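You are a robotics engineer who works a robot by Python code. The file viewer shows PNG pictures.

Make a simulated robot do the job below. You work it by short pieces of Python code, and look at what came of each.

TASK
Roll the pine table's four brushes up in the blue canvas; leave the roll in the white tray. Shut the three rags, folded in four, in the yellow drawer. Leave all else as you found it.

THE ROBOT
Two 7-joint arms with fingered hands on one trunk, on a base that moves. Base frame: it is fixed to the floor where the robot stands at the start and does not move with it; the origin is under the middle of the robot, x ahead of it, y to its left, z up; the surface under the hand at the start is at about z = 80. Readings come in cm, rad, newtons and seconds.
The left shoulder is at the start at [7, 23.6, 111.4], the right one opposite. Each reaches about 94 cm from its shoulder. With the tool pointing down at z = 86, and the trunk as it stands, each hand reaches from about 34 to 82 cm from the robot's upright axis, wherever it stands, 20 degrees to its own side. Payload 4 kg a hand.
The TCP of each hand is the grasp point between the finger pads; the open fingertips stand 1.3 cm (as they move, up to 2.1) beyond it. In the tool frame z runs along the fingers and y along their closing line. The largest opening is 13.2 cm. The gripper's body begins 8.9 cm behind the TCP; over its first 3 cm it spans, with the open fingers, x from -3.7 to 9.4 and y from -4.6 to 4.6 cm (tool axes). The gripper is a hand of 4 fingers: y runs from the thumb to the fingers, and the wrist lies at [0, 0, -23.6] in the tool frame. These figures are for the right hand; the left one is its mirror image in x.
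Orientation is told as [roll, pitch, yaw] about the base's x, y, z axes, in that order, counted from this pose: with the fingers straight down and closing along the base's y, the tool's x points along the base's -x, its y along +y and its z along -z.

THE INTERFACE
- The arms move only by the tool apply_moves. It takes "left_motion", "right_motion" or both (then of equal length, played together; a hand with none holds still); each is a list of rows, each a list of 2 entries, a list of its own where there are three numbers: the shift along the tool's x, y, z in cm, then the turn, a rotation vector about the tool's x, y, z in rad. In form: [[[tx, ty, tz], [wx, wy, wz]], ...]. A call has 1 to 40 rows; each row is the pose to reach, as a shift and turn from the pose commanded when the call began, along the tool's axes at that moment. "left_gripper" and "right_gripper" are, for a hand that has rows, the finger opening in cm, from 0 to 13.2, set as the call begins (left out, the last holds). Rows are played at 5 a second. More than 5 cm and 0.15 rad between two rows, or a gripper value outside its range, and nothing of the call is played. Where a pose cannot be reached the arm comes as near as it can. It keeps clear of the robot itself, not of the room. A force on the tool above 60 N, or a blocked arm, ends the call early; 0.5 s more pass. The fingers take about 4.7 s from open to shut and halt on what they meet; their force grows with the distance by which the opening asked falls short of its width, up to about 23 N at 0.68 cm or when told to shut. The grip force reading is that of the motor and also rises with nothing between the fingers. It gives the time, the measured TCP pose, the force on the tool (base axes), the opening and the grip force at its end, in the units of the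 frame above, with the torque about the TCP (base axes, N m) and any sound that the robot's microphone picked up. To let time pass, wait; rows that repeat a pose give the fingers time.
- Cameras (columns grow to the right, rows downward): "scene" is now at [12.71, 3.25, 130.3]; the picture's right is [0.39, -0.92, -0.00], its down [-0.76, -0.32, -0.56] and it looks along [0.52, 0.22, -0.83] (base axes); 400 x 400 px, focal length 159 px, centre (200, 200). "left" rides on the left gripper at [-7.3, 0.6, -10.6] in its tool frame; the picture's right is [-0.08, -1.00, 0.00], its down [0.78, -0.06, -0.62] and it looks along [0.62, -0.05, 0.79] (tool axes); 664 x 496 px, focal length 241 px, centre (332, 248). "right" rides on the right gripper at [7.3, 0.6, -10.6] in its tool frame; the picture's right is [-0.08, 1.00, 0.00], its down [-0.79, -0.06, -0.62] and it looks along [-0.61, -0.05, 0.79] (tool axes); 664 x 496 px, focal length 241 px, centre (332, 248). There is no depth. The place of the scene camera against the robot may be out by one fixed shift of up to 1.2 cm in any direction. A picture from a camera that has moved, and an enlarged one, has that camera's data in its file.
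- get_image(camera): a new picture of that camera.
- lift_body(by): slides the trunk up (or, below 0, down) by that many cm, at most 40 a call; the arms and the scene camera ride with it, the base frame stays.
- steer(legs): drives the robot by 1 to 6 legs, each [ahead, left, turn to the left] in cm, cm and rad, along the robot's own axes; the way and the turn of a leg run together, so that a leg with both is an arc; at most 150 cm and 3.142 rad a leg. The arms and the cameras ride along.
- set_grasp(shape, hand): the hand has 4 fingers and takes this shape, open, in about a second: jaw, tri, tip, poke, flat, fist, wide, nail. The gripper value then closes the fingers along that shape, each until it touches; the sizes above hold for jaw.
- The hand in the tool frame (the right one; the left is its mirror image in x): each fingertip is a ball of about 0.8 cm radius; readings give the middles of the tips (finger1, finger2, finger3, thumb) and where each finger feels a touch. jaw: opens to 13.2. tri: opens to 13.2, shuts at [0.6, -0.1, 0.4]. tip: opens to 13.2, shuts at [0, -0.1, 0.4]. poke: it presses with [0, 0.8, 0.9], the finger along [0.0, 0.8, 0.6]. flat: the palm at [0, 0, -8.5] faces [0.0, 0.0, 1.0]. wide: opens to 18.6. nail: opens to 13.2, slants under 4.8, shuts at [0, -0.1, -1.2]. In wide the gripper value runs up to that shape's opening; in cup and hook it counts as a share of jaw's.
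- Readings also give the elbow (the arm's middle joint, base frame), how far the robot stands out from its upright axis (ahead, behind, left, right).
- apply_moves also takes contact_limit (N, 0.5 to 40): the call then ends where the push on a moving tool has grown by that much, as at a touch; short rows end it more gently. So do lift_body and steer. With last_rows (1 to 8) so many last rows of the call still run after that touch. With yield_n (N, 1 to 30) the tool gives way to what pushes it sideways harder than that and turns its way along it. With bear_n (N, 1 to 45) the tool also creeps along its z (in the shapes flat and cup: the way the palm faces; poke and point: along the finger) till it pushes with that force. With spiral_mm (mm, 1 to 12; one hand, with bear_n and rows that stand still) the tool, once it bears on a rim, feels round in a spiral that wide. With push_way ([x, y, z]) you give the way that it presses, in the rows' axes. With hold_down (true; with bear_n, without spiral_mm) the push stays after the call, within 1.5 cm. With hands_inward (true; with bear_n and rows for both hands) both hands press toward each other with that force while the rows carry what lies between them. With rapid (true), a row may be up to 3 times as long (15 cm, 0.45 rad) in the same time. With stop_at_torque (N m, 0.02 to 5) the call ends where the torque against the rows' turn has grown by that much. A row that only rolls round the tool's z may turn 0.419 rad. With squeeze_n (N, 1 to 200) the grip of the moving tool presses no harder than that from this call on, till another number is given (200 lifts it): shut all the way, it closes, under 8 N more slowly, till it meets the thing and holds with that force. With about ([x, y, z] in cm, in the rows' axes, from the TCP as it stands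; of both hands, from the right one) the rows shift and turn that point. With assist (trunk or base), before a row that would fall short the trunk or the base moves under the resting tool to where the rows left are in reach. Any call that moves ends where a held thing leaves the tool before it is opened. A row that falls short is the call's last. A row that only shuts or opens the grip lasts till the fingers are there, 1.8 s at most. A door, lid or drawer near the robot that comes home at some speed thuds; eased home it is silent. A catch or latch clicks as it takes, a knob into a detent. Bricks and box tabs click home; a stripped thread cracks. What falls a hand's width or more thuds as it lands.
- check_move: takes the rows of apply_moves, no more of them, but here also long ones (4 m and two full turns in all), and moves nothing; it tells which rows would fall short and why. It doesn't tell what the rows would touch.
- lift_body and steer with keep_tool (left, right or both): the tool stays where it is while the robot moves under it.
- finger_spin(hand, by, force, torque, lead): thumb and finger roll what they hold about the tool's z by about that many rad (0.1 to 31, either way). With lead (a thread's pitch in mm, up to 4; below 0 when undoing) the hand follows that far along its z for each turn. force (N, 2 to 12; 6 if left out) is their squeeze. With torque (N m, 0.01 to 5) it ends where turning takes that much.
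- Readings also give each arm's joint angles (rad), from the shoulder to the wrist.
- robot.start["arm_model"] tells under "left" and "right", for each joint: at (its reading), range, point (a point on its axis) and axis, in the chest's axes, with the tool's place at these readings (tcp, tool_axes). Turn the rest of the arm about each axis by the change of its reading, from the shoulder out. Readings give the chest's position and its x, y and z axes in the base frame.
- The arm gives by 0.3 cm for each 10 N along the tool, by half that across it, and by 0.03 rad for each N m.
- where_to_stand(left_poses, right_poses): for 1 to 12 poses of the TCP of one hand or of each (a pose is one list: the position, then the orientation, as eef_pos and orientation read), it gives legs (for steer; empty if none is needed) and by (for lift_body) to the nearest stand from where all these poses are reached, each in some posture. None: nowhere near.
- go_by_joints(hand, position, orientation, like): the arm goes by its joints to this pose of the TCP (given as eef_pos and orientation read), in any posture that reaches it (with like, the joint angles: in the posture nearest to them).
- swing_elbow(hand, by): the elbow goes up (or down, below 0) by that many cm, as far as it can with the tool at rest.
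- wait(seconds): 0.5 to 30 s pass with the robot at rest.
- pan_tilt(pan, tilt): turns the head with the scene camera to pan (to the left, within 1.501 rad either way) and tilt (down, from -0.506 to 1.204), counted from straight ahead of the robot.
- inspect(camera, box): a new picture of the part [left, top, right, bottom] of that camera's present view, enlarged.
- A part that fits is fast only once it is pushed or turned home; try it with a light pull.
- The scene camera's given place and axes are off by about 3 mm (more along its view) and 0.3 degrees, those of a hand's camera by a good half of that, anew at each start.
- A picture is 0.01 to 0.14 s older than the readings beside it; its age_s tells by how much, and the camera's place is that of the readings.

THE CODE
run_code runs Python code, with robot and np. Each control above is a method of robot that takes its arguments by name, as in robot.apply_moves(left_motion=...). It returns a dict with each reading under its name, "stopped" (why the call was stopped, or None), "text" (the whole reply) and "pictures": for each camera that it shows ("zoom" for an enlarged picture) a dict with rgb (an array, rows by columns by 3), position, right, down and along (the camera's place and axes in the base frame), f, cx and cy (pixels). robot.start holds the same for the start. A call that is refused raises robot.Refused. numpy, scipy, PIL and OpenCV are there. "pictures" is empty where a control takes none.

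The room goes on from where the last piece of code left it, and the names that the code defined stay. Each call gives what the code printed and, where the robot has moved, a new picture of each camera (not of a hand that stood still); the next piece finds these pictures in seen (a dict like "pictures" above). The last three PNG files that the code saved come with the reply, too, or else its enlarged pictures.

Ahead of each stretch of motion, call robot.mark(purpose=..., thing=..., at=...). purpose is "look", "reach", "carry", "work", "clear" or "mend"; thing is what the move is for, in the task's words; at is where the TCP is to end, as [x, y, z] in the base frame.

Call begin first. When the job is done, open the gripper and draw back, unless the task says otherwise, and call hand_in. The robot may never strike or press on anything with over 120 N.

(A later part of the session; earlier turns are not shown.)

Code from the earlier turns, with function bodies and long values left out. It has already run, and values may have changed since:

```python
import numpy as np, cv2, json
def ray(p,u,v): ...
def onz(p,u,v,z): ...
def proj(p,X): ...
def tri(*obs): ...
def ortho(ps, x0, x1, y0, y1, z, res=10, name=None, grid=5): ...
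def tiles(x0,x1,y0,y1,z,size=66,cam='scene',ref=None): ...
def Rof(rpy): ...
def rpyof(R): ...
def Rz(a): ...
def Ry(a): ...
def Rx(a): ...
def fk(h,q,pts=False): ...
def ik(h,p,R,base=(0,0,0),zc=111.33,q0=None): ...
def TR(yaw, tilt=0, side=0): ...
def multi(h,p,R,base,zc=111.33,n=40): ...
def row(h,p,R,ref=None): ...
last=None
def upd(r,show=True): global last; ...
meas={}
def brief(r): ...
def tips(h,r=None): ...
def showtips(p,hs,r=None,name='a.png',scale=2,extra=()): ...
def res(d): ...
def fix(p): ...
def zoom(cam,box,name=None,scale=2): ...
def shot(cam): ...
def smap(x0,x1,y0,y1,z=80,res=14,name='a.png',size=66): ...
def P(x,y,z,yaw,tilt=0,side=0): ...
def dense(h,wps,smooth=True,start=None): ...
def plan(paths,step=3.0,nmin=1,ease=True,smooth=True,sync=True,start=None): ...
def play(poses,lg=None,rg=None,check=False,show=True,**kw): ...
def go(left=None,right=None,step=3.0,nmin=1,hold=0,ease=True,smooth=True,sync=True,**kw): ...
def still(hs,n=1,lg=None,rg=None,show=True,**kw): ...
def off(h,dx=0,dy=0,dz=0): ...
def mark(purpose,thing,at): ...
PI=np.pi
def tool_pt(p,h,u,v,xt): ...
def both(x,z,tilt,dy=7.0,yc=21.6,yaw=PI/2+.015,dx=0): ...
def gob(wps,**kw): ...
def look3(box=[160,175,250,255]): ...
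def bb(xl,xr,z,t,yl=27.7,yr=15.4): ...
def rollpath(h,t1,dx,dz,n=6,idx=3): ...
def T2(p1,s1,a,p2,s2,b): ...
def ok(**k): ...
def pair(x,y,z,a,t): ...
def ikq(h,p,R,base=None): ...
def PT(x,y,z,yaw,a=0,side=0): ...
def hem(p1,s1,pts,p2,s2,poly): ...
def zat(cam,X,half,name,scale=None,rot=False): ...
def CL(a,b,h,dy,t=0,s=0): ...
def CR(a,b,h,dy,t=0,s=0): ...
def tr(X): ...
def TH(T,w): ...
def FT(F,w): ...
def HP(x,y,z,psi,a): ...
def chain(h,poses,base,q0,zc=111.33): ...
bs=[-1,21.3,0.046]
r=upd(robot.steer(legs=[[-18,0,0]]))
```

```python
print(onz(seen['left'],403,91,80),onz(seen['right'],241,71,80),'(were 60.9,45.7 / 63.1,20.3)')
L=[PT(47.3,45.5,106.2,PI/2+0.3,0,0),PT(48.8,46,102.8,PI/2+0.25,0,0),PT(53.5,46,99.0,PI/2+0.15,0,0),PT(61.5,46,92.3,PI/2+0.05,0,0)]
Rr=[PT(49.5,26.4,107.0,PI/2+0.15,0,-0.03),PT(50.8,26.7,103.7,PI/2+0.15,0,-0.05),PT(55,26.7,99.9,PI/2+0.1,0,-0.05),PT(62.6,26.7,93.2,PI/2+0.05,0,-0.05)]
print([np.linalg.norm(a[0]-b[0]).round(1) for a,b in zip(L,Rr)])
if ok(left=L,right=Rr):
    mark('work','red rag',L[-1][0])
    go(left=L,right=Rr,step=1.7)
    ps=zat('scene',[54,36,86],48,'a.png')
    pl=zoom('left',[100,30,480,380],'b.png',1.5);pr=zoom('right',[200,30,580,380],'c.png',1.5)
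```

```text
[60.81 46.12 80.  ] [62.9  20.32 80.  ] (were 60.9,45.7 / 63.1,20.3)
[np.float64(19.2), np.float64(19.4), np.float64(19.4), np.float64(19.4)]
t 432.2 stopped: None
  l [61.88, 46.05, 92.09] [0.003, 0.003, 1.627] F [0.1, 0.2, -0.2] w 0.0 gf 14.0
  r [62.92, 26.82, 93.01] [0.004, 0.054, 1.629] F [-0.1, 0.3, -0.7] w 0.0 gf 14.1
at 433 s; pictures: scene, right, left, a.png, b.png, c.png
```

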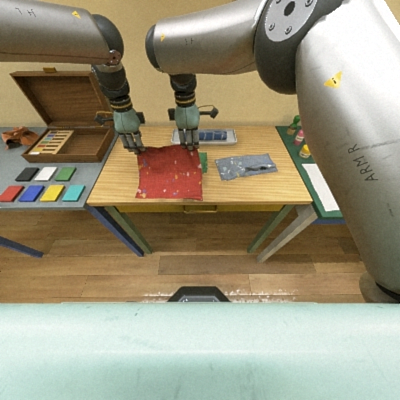

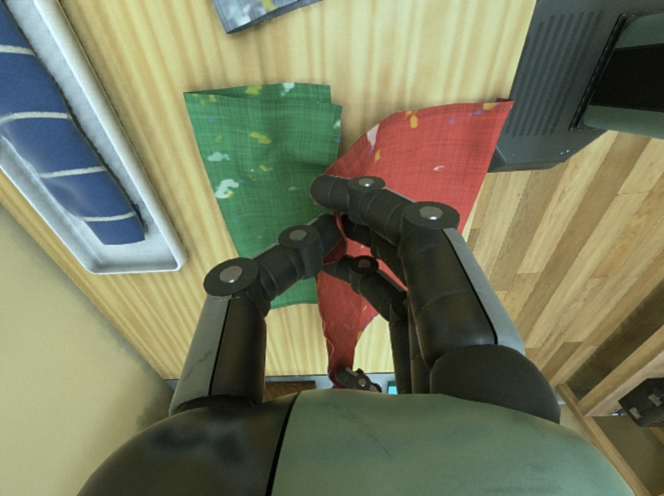

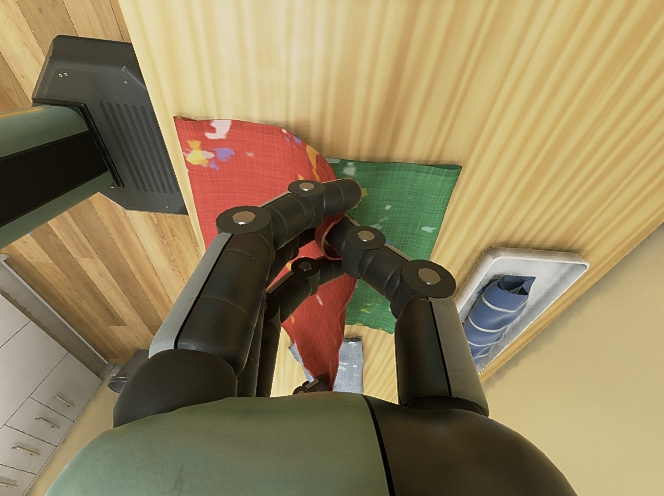

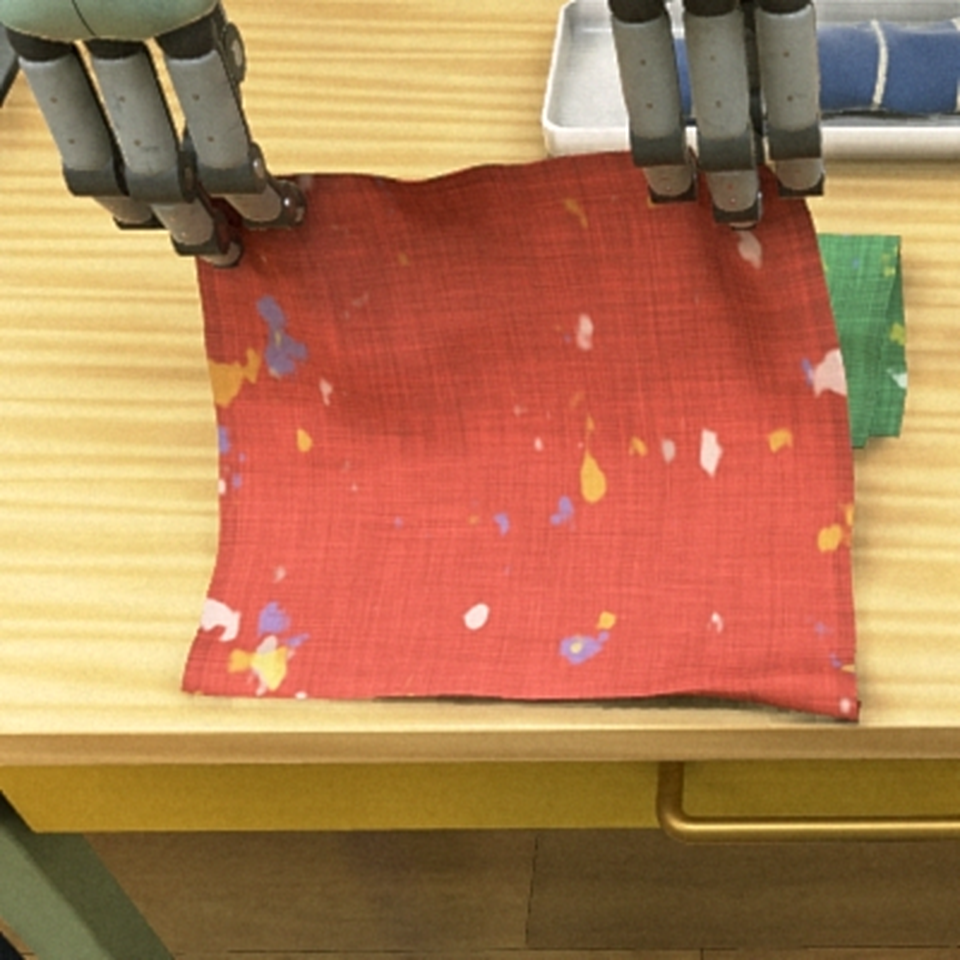

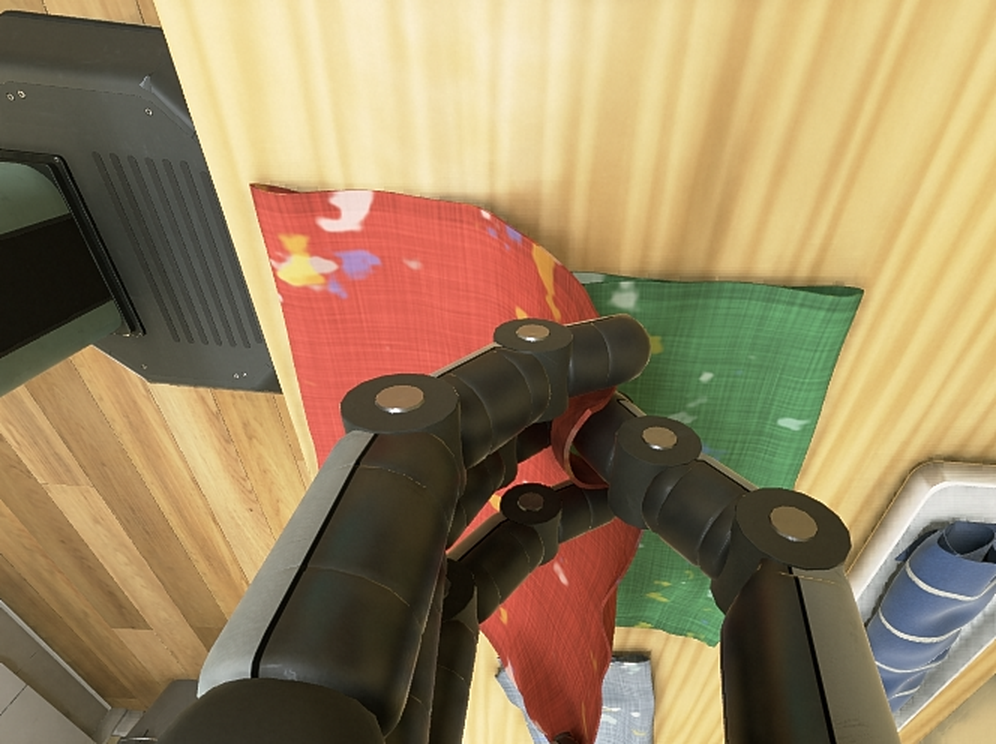

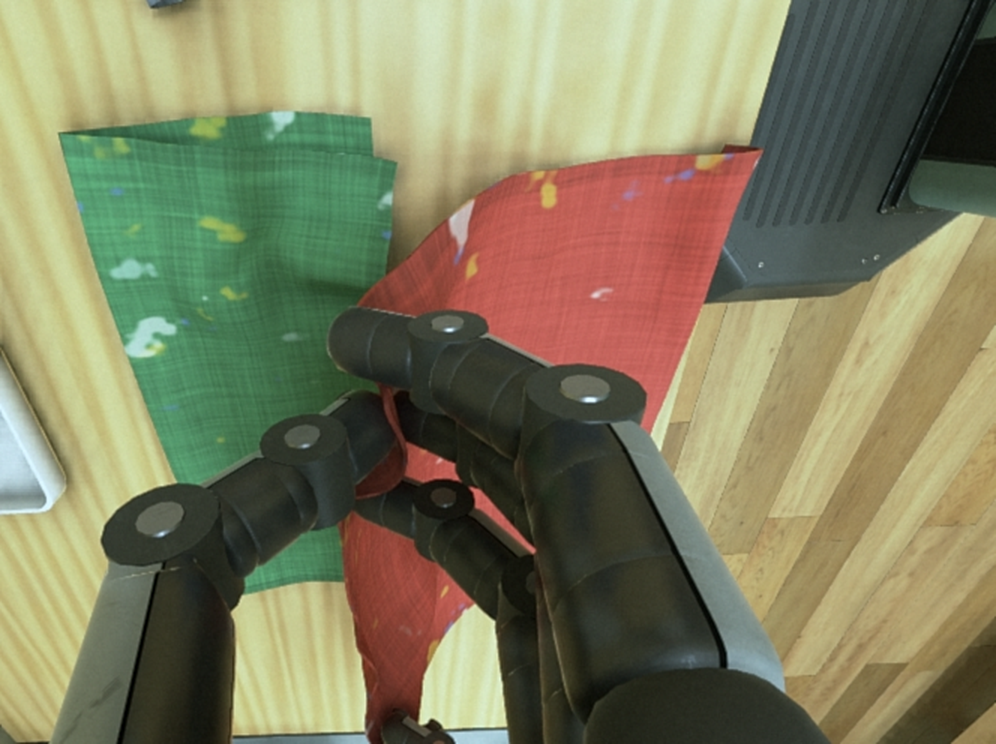

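```python
a=T2(ps,2.4,(181,690),pl,1.5,(250,184));b=T2(ps,2.4,(860,712),pr,1.5,(762,151));print(a,b,onz(pr,724/1.5,146/1.5,80),onz(pl,298/1.5,191/1.5,80))
p1=zat('left',a[0],45,'a.png');p2=zat('right',b[0],45,'b.png');p3=zat('scene',[48,36,80],36,'c.png')
```

```text
(array([48.15, 47.74, 80.21]), 0.05) (array([47.82, 21.62, 80.78]), 0.14) [48.92 21.62 80.  ] [49.9  47.63 80.  ]
at 433 s; pictures: a.png, b.png, c.png
```

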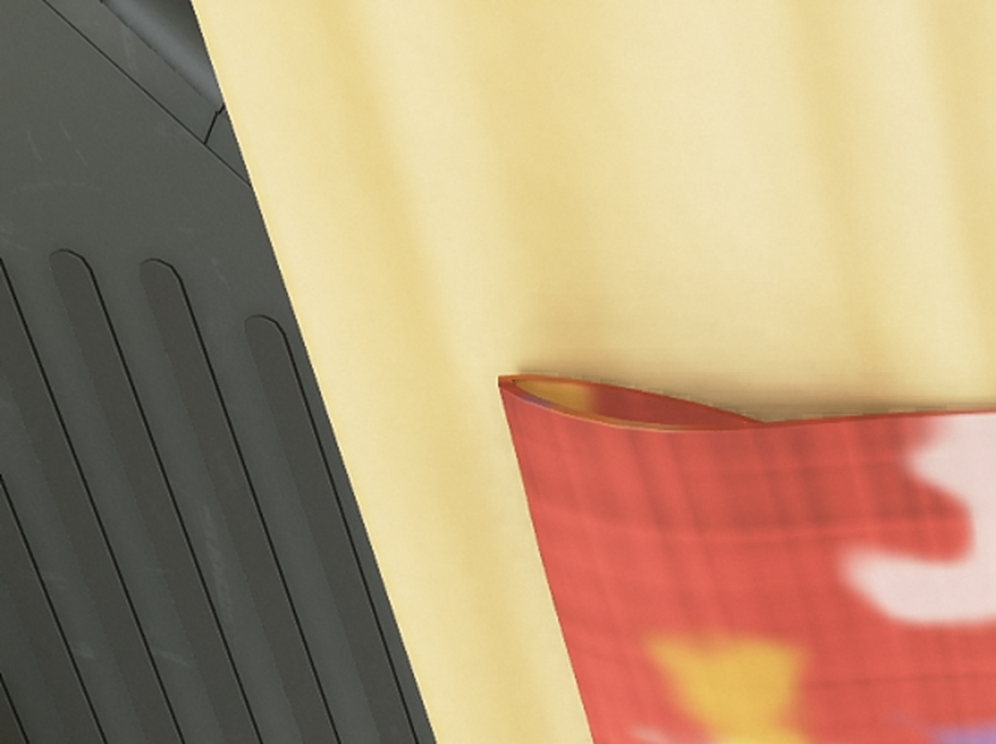

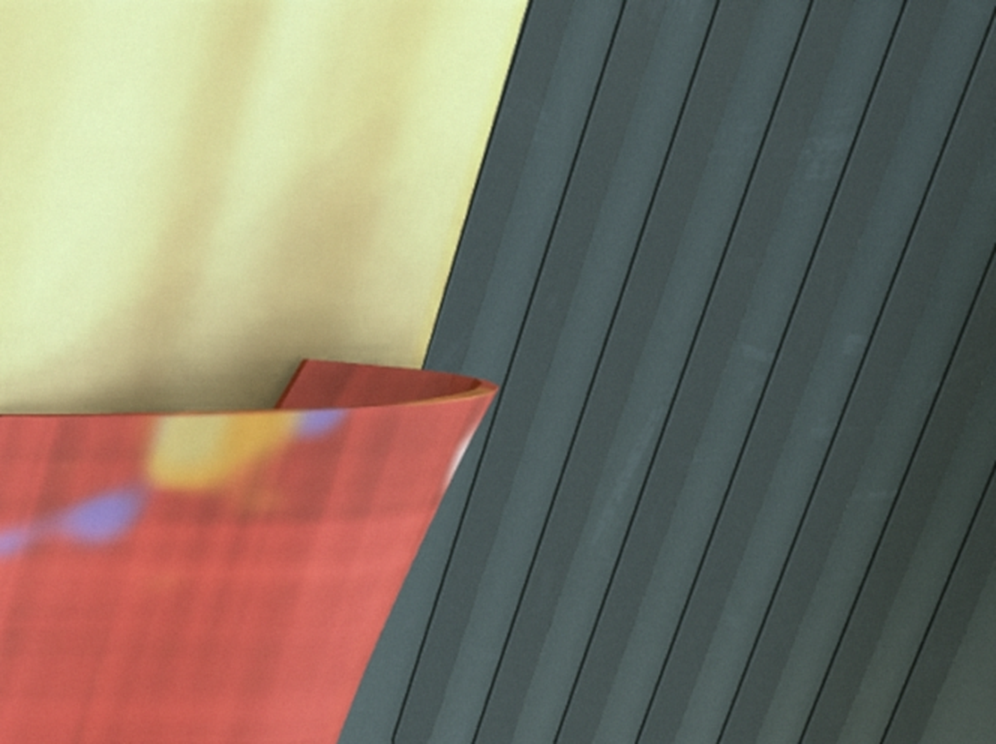

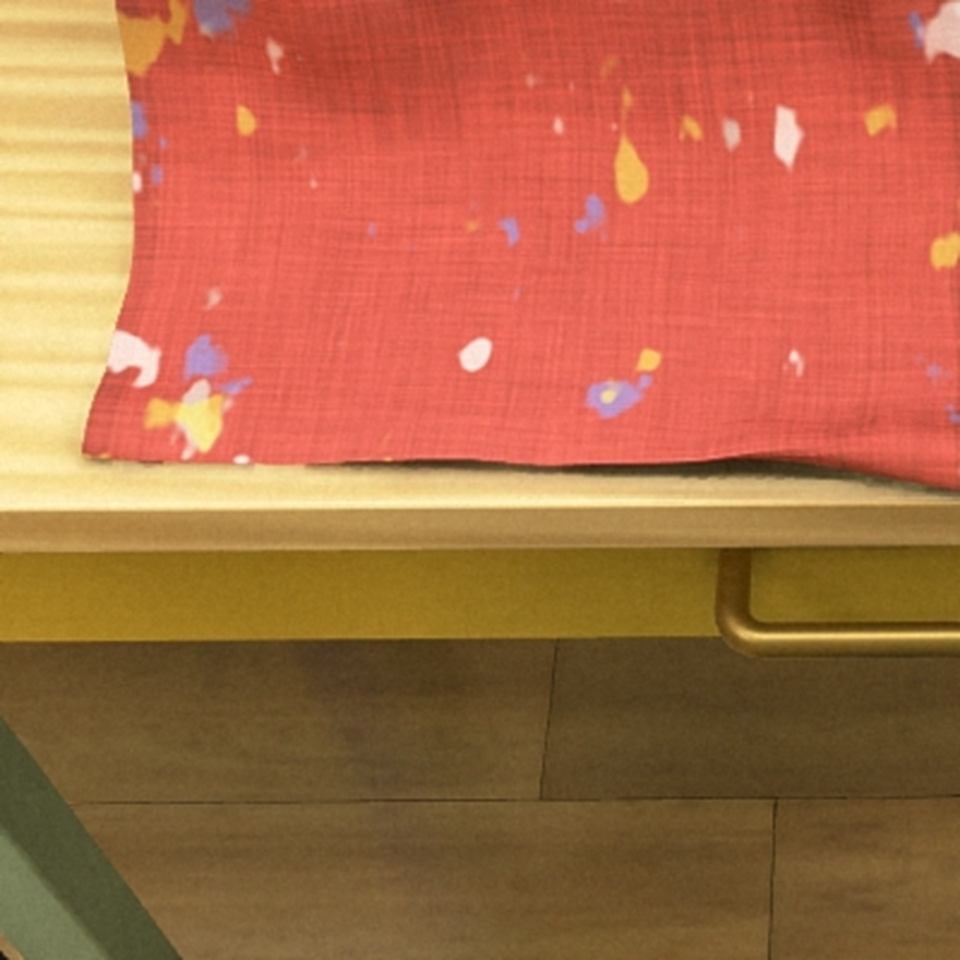

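```python
L=off('left',1.8,0,3.6);Rr=off('right',1.6,0,3.0)
if ok(left=L,right=Rr):
    mark('mend','red rag',L[0])
    go(left=L,right=Rr,step=1.5)
    ps=zat('scene',[54,36,86],48,'a.png')
    pl=zoom('left',[100,30,480,380],'b.png',1.5);pr=zoom('right',[200,30,580,380],'c.png',1.5)
```

```text
right hand would fall short: row 4 (row 4: the arm would meet the robot's body; short by 0.5 cm and 0.0 rad; the last pose is in reach with the trunk moved by 5.0 cm; with assist the robot looks for a place from which the rows are in reach)
left fingertips at the last pose, as now bent (base frame): [[64.0, 48.3, 95.5], [62.6, 45.9, 94.8], [64.3, 43.7, 95.5], [64.1, 46.0, 95.4]]
right fingertips at the last pose, as now bent (base frame): [[64.8, 24.4, 96.0], [63.4, 26.6, 95.5], [64.6, 29.0, 95.7], [64.8, 26.7, 96.0]]
at 433 s; pictures: scene
```

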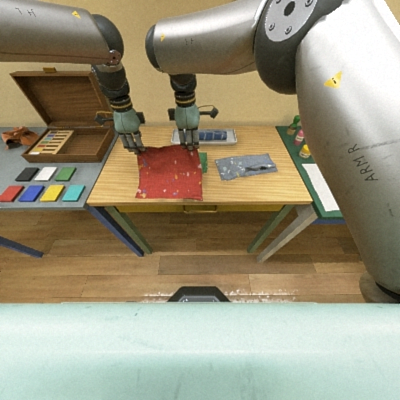

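```python
L=PT(63.7,46.05,95.6,PI/2+0.05,-0.15,0);Rr=PT(64.5,26.8,96.0,PI/2+0.05,-0.15,0.05)
if ok(left=L,right=Rr):
    mark('mend','red rag',L[0])
    go(left=L,right=Rr,step=1.5)
    ps=zat('scene',[54,36,86],48,'a.png')
    pl=zoom('left',[100,30,480,380],'b.png',1.5);pr=zoom('right',[200,30,580,380],'c.png',1.5)
```

```text
t 434.5 stopped: None
  l [63.65, 46.05, 95.61] [-0.148, -0.002, 1.616] F [0.1, 0.4, -0.3] w 0.0 gf 14.1
  r [64.48, 26.72, 96.04] [-0.152, -0.054, 1.62] F [-0.5, 0.3, -1.4] w 0.0 gf 14.0
at 435 s; pictures: scene, right, left, a.png, b.png, c.png
```

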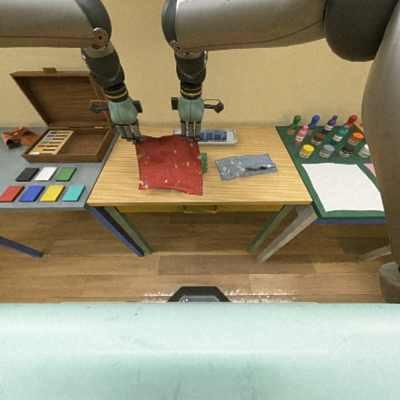

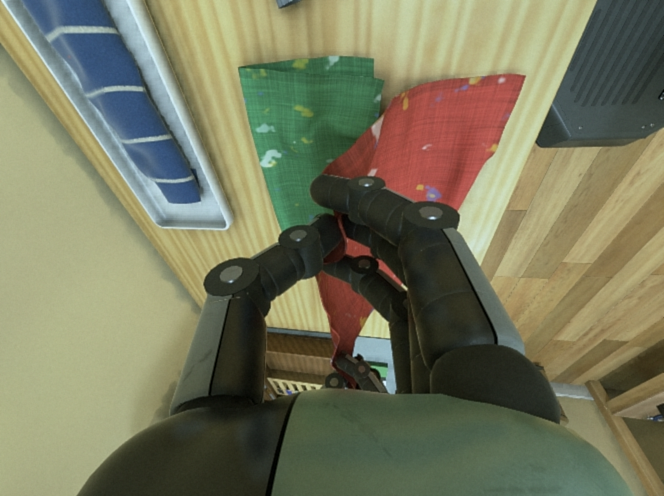

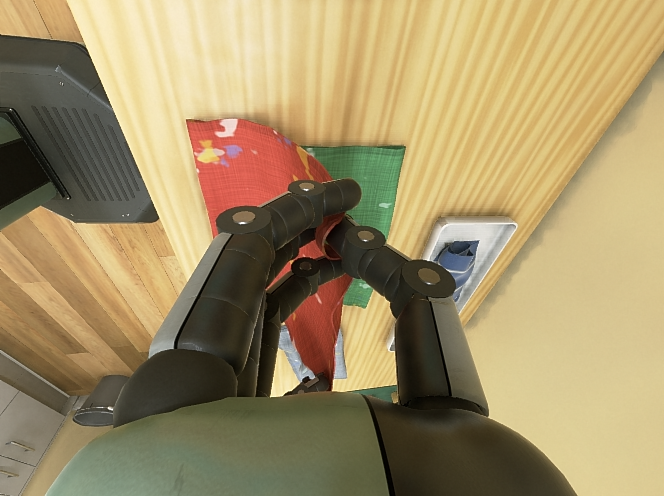

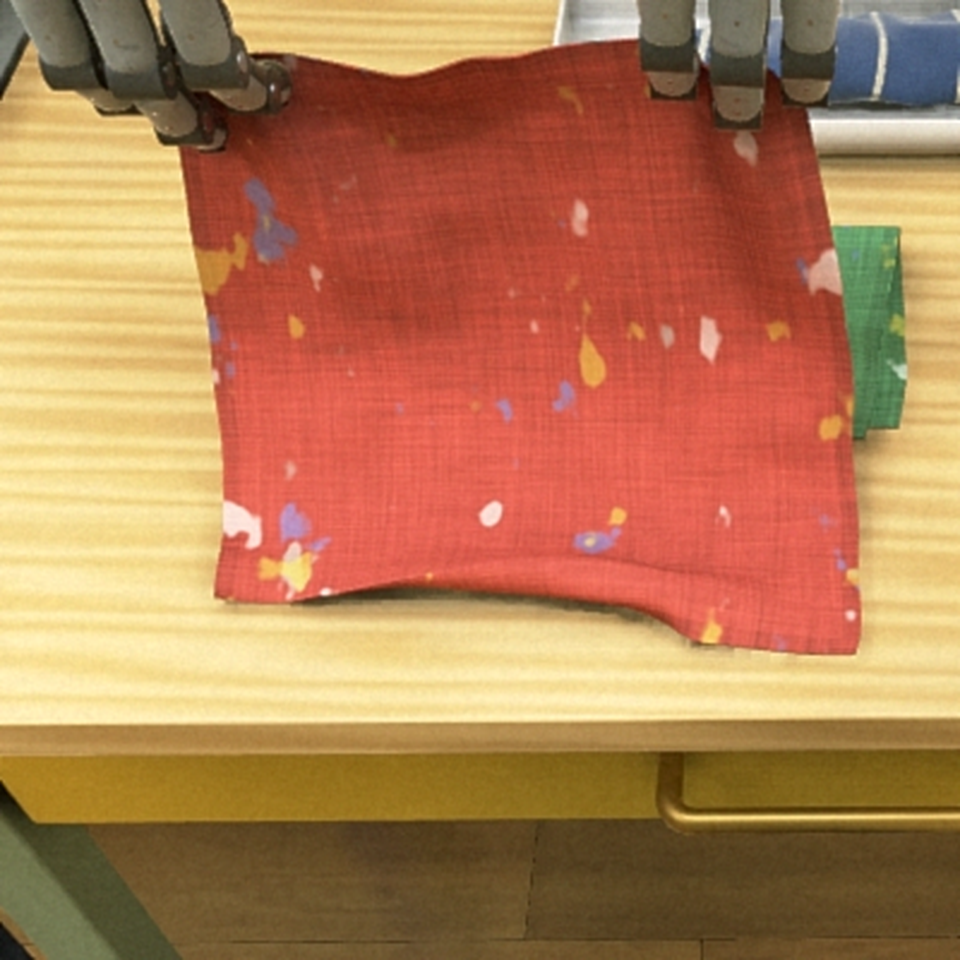

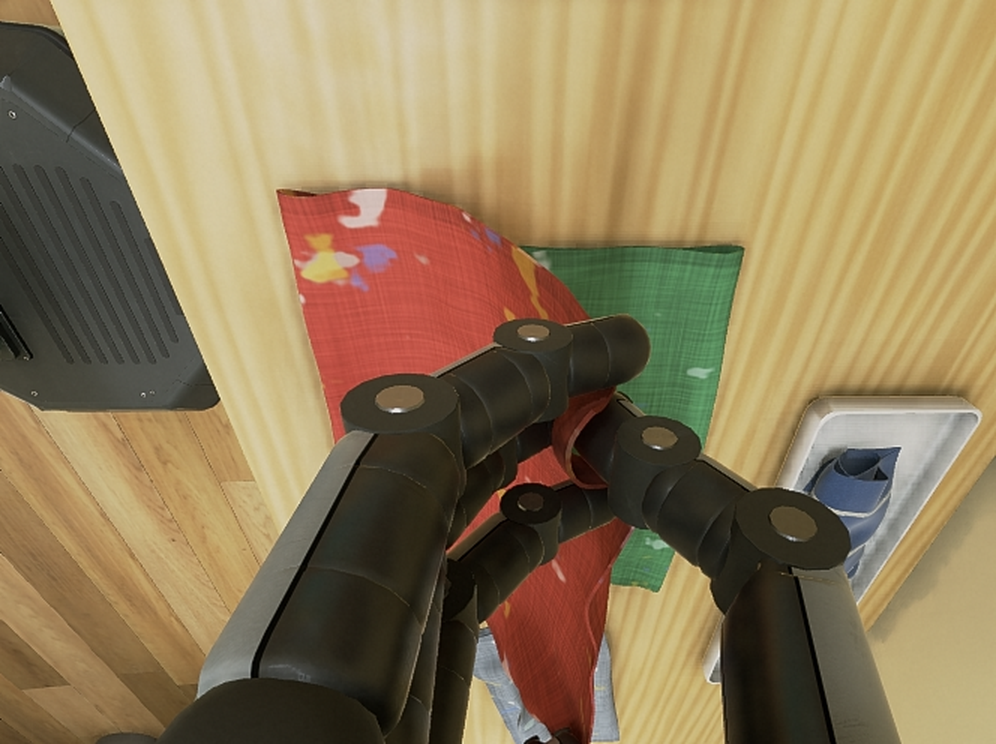

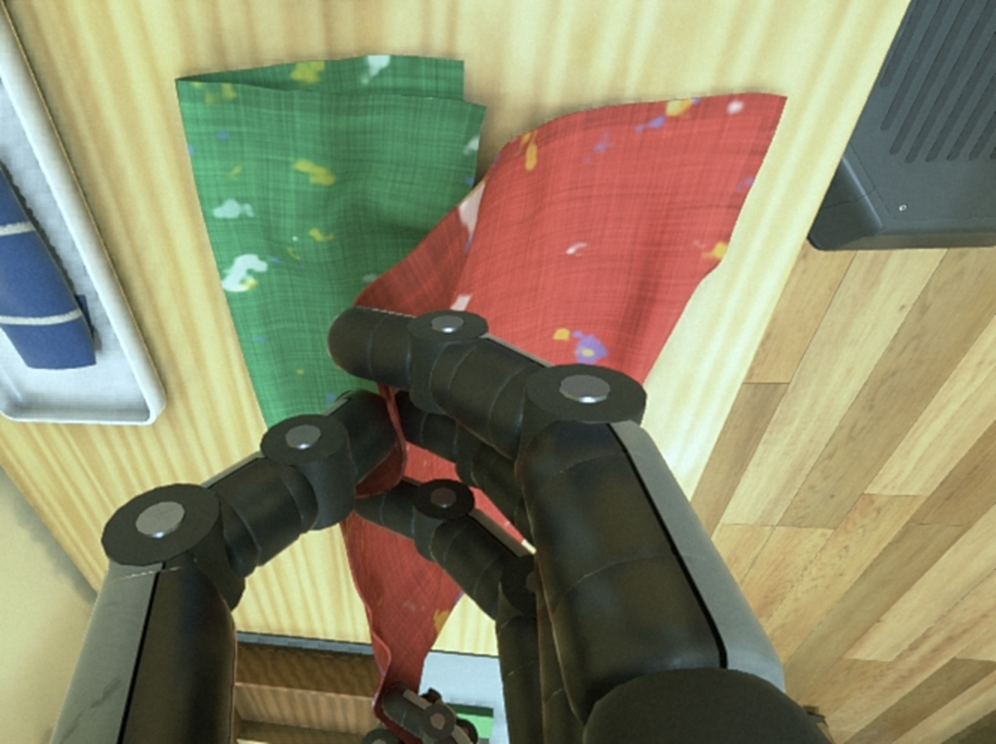

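```python
y0=PI/2+0.05
L=[PT(58,46,104.5,y0,-0.15,0),PT(51,46,107.5,y0+.1,-0.08,0),PT(44.6,46,106.3,y0+.15,0,0),PT(44.3,46,102.6,y0+.15,0,0),PT(48,46,101.6,y0+.1,0,0),PT(54,46,98.6,y0+.05,-0.05,0),PT(61.3,46,92.3,y0,-0.1,0)]
Rr=[PT(58.8,26.7,105.3,y0,-0.15,0.03),PT(52,26.7,108.4,y0,-0.08,0),PT(45.8,26.7,107.2,y0,0,-0.03),PT(45.5,26.7,103.5,y0,0,-0.03),PT(49,26.7,102.5,y0,0,-0.03),PT(55,26.7,99.5,y0,-0.05,-0.03),PT(62.3,26.7,93.2,y0,-0.1,0)]
if ok(left=L,right=Rr):
    mark('mend','red rag',L[-1][0])
    go(left=L[:4],right=Rr[:4],step=2.2)
    p0=zat('scene',[47,36,90],60,'b.png')
    mark('work','red rag',L[-1][0])
    go(left=L[4:],right=Rr[4:],step=1.7)
    ps=zat('scene',[54,36,86],48,'a.png')
    pl=zoom('left',[100,30,480,380],'d.png',1.5);pr=zoom('right',[200,30,580,380],'c.png',1.5)
```

```text
t 438.3 stopped: None
  l [44.18, 46.03, 102.6] [0.002, 0.002, 1.768] F [0.3, 0.2, 0.0] w 0.0 gf 13.6
  r [45.54, 26.73, 103.45] [-0.002, 0.03, 1.622] F [0.0, 0.0, -0.5] w 0.0 gf 14.3
t 441.8 stopped: None
  l [61.45, 46.07, 92.33] [-0.101, 0.0, 1.626] F [0.1, 0.2, 0.2] w 0.0 gf 14.3
  r [62.27, 26.66, 93.15] [-0.094, 0.003, 1.618] F [-0.8, 0.3, -1.2] w 0.0 gf 13.9
at 442 s; pictures: scene, right, left, a.png, d.png, c.png
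```

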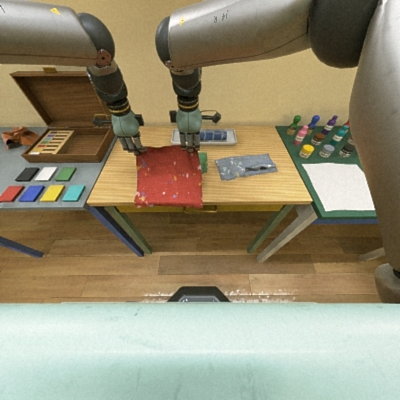

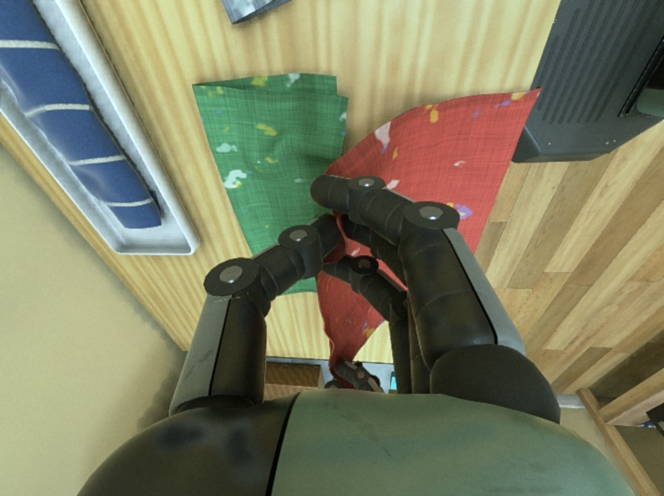

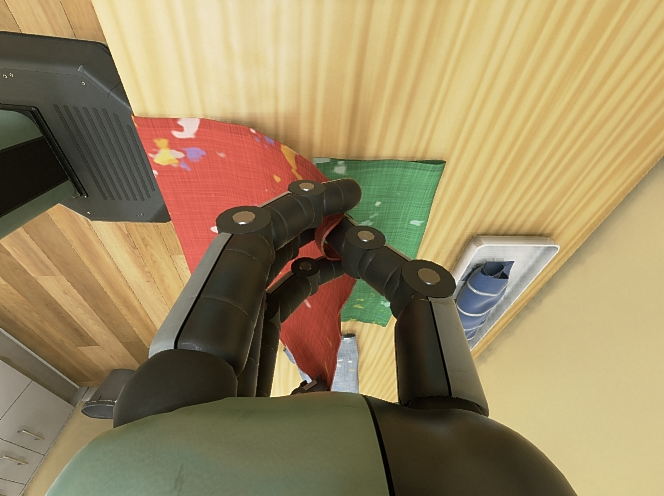

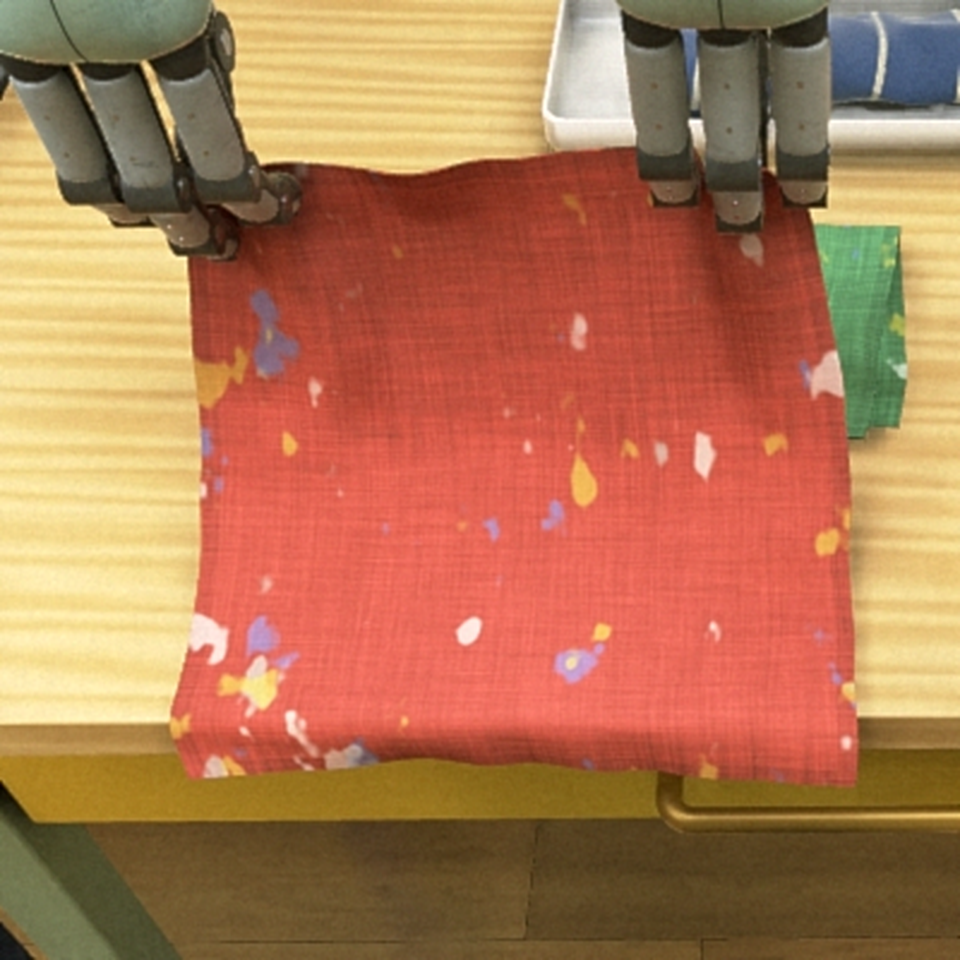

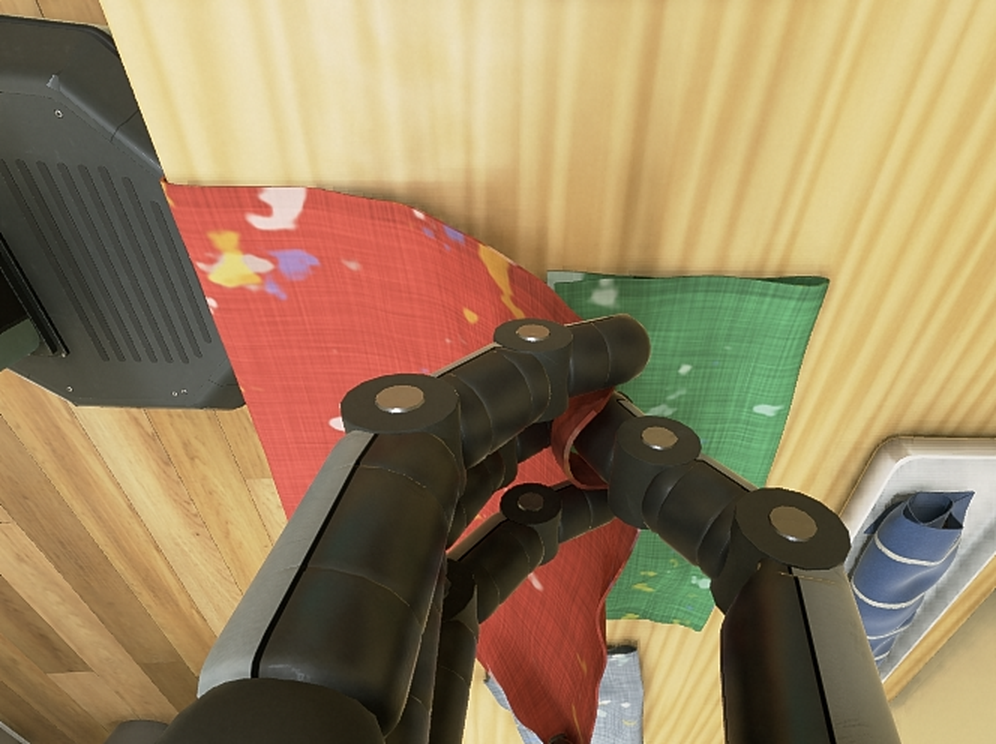

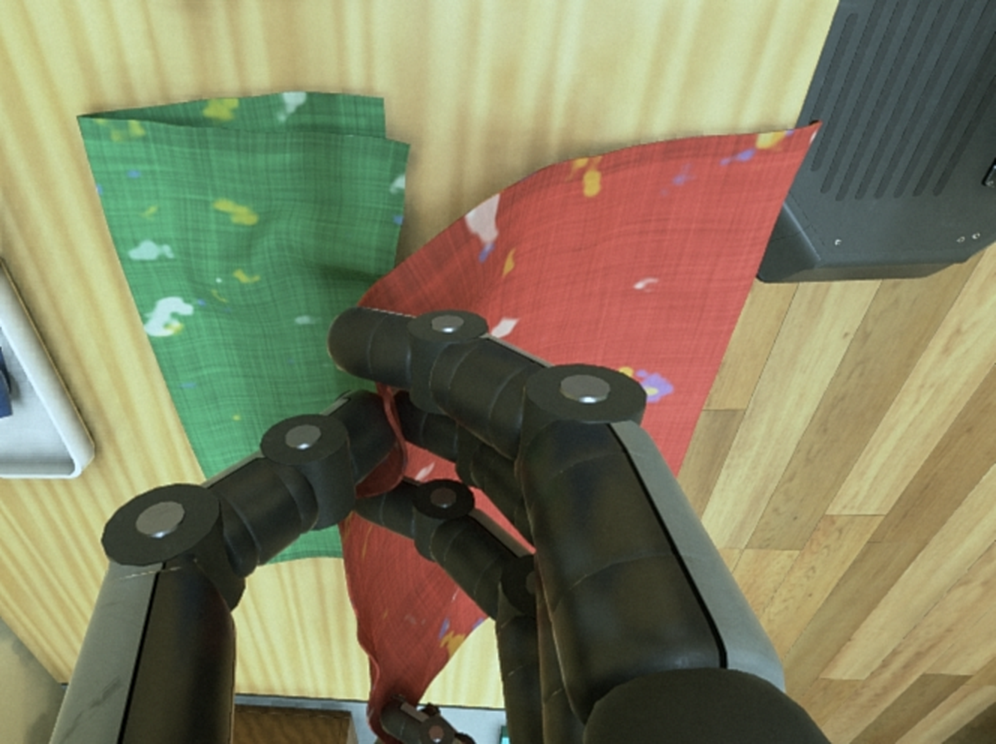

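```python
L=PT(64.4,46,93.2,y0,-0.15,0);Rr=PT(65.2,26.7,94.0,y0,-0.15,0.03)
if ok(left=L,right=Rr):
    mark('work','red rag',L[0])
    go(left=L,right=Rr,step=1.3)
    ps=zat('scene',[54,36,86],48,'a.png')
    pl=zoom('left',[100,30,480,380],'b.png',1.5);pr=zoom('right',[200,30,580,380],'c.png',1.5)
```

```text
t 443.9 stopped: None
  l [64.39, 45.9, 93.22] [-0.152, -0.002, 1.618] F [-0.2, 0.5, -0.1] w 0.0 gf 14.4
  r [65.21, 26.71, 94.02] [-0.154, -0.035, 1.627] F [-0.7, 0.2, -1.6] w 0.0 gf 13.6
at 444 s; pictures: scene, right, left, a.png, b.png, c.png
```

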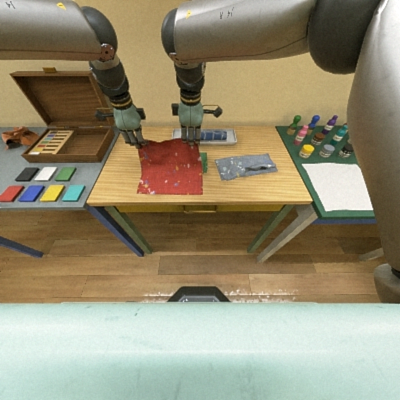

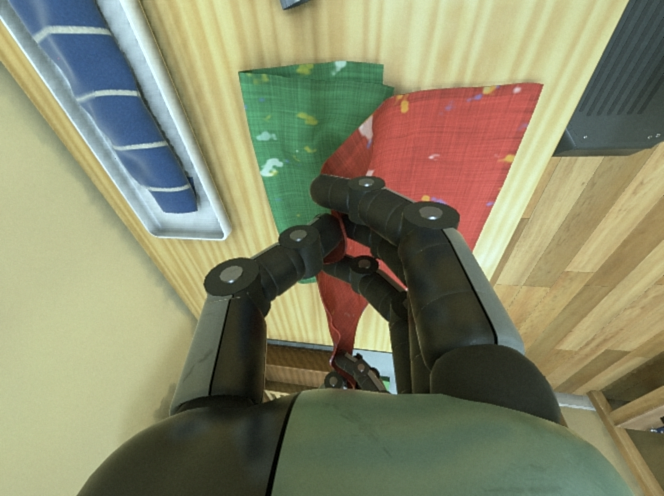

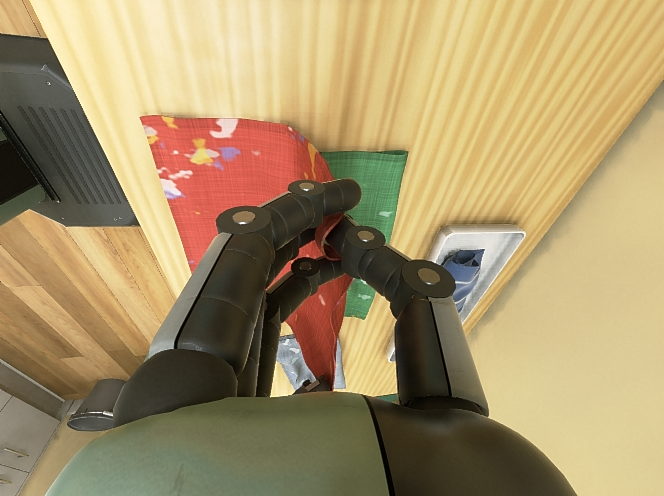

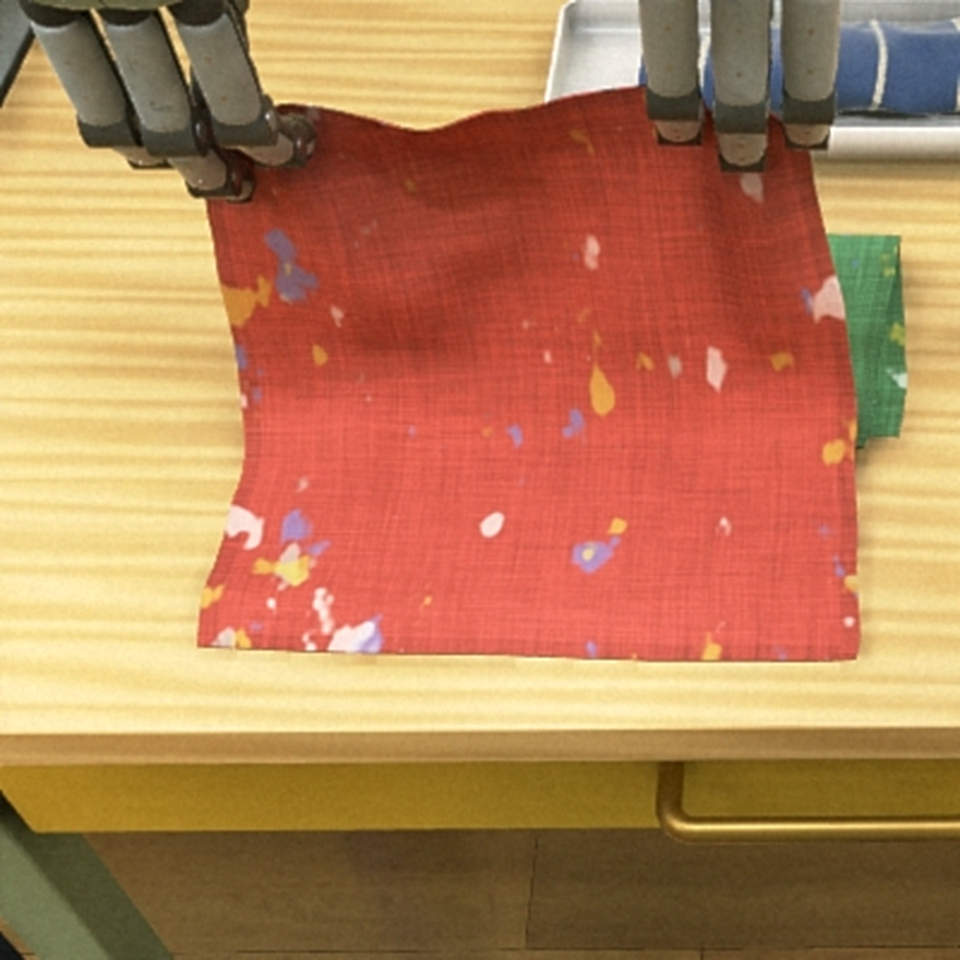

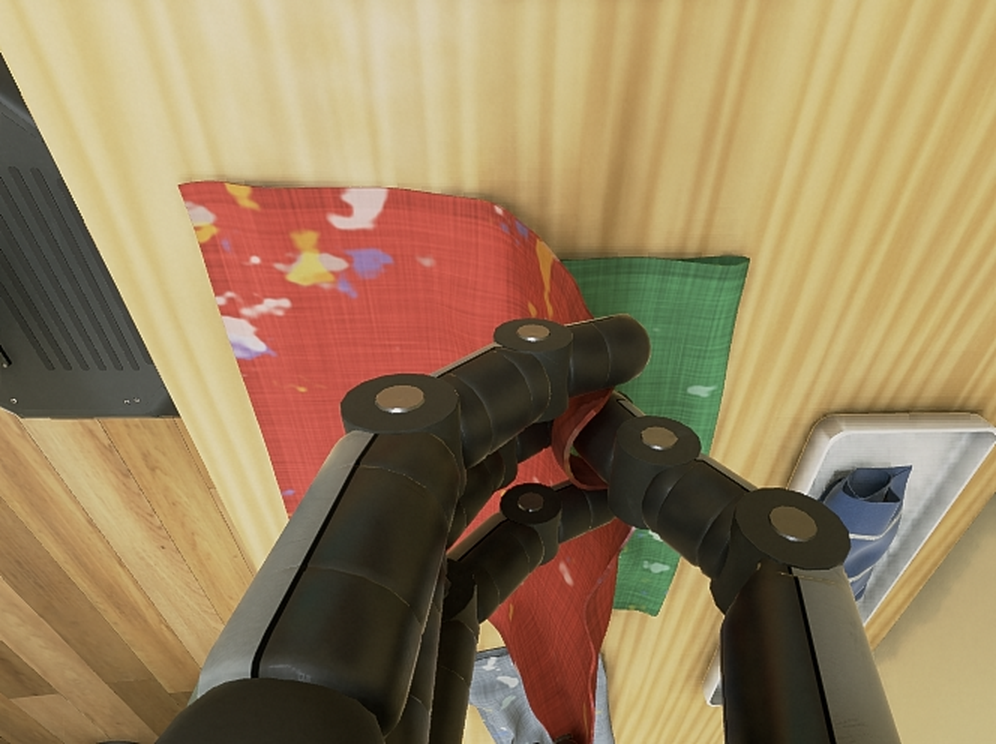

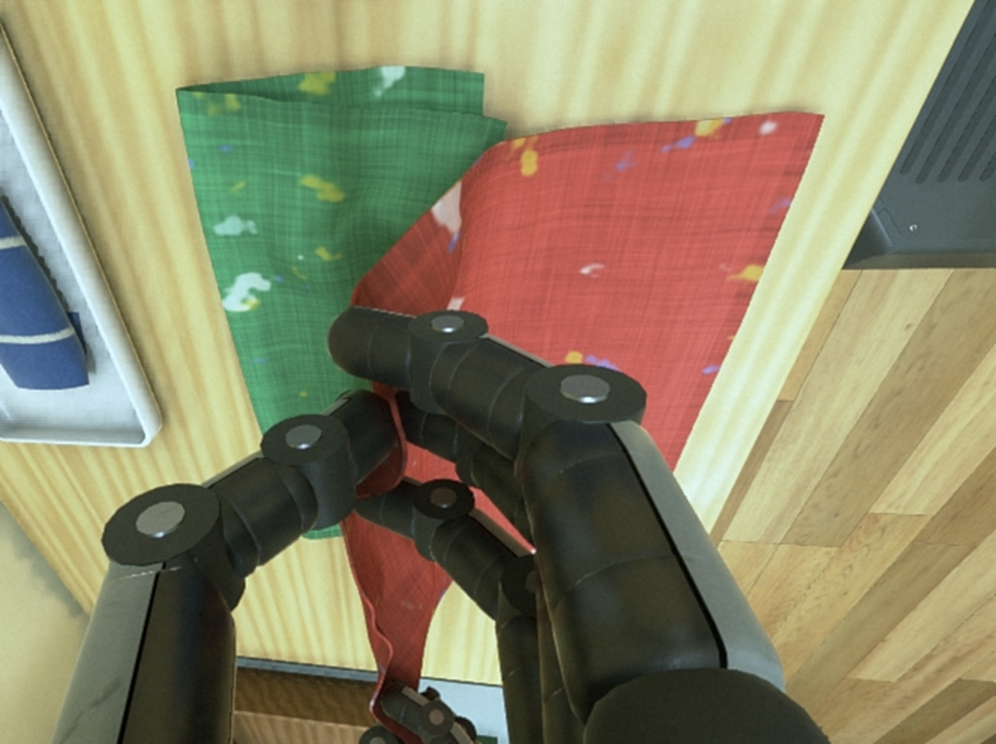

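```python
a=T2(ps,2.4,(197,647),pl,1.5,(179,184));b=T2(ps,2.4,(857,659),pr,1.5,(824,115));print(a,b)
A=a[0][:2];B=b[0][:2];W=np.linalg.norm(A-B)
v=(A-B)/W;u=np.array([v[1],-v[0]]);th=np.arctan2(u[1],u[0]);print(W,th)
print([( round((meas[h][0][:2]-c)@u,1),round((meas[h][0][:2]-c)@v,1)) for h,c in(('left',A),('right',B))])
sl=(W-3.8-20.2)/2
L=[CL(10.8,1.6+sl,10.8,0,-.15,0),CL(6.8,1.6+sl,7.2,0.05,-.17,0),CL(4.2,1.6+sl,2.5,0.05,-.2,0)]
Rr=[CR(10.5,2.2+sl+.6,11.6,0,-.15,0),CR(6.0,2.2+sl+.2,7.7,-.03,-.17,0),CR(3.2,2.2+sl,2.5,-.05,-.2,0)]
print([np.linalg.norm(a[0]-b[0]).round(1) for a,b in zip(L,Rr)])
if ok(left=L,right=Rr):
    mark('work','red rag',L[-1][0])
    go(left=L,right=Rr,step=1.6)
    ps=zat('scene',[56,35,82],42,'a.png')
    pl=zoom('left',[150,30,550,380],'b.png',1.5);pr=zoom('right',[130,30,530,380],'c.png',1.5)
```

```text
(array([50.41, 47.78, 80.02]), 0.07) (array([50.93, 21.75, 79.99]), 0.07)
26.03519348881433 0.019974292852434617
[(np.float64(13.9), np.float64(-2.2)), (np.float64(14.4), np.float64(4.7))]
[np.float64(19.6), np.float64(20.0), np.float64(20.2)]
t 447.2 stopped: None
  l [54.64, 45.28, 82.47] [-0.197, 0.002, 1.637] F [-0.1, -0.7, 0.2] w 0.0 gf 14.3
  r [54.05, 25.01, 82.54] [-0.195, 0.006, 1.541] F [-0.6, 1.5, -1.5] w 0.0 gf 13.9
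at 447 s; pictures: scene, right, left, a.png, b.png, c.png
```

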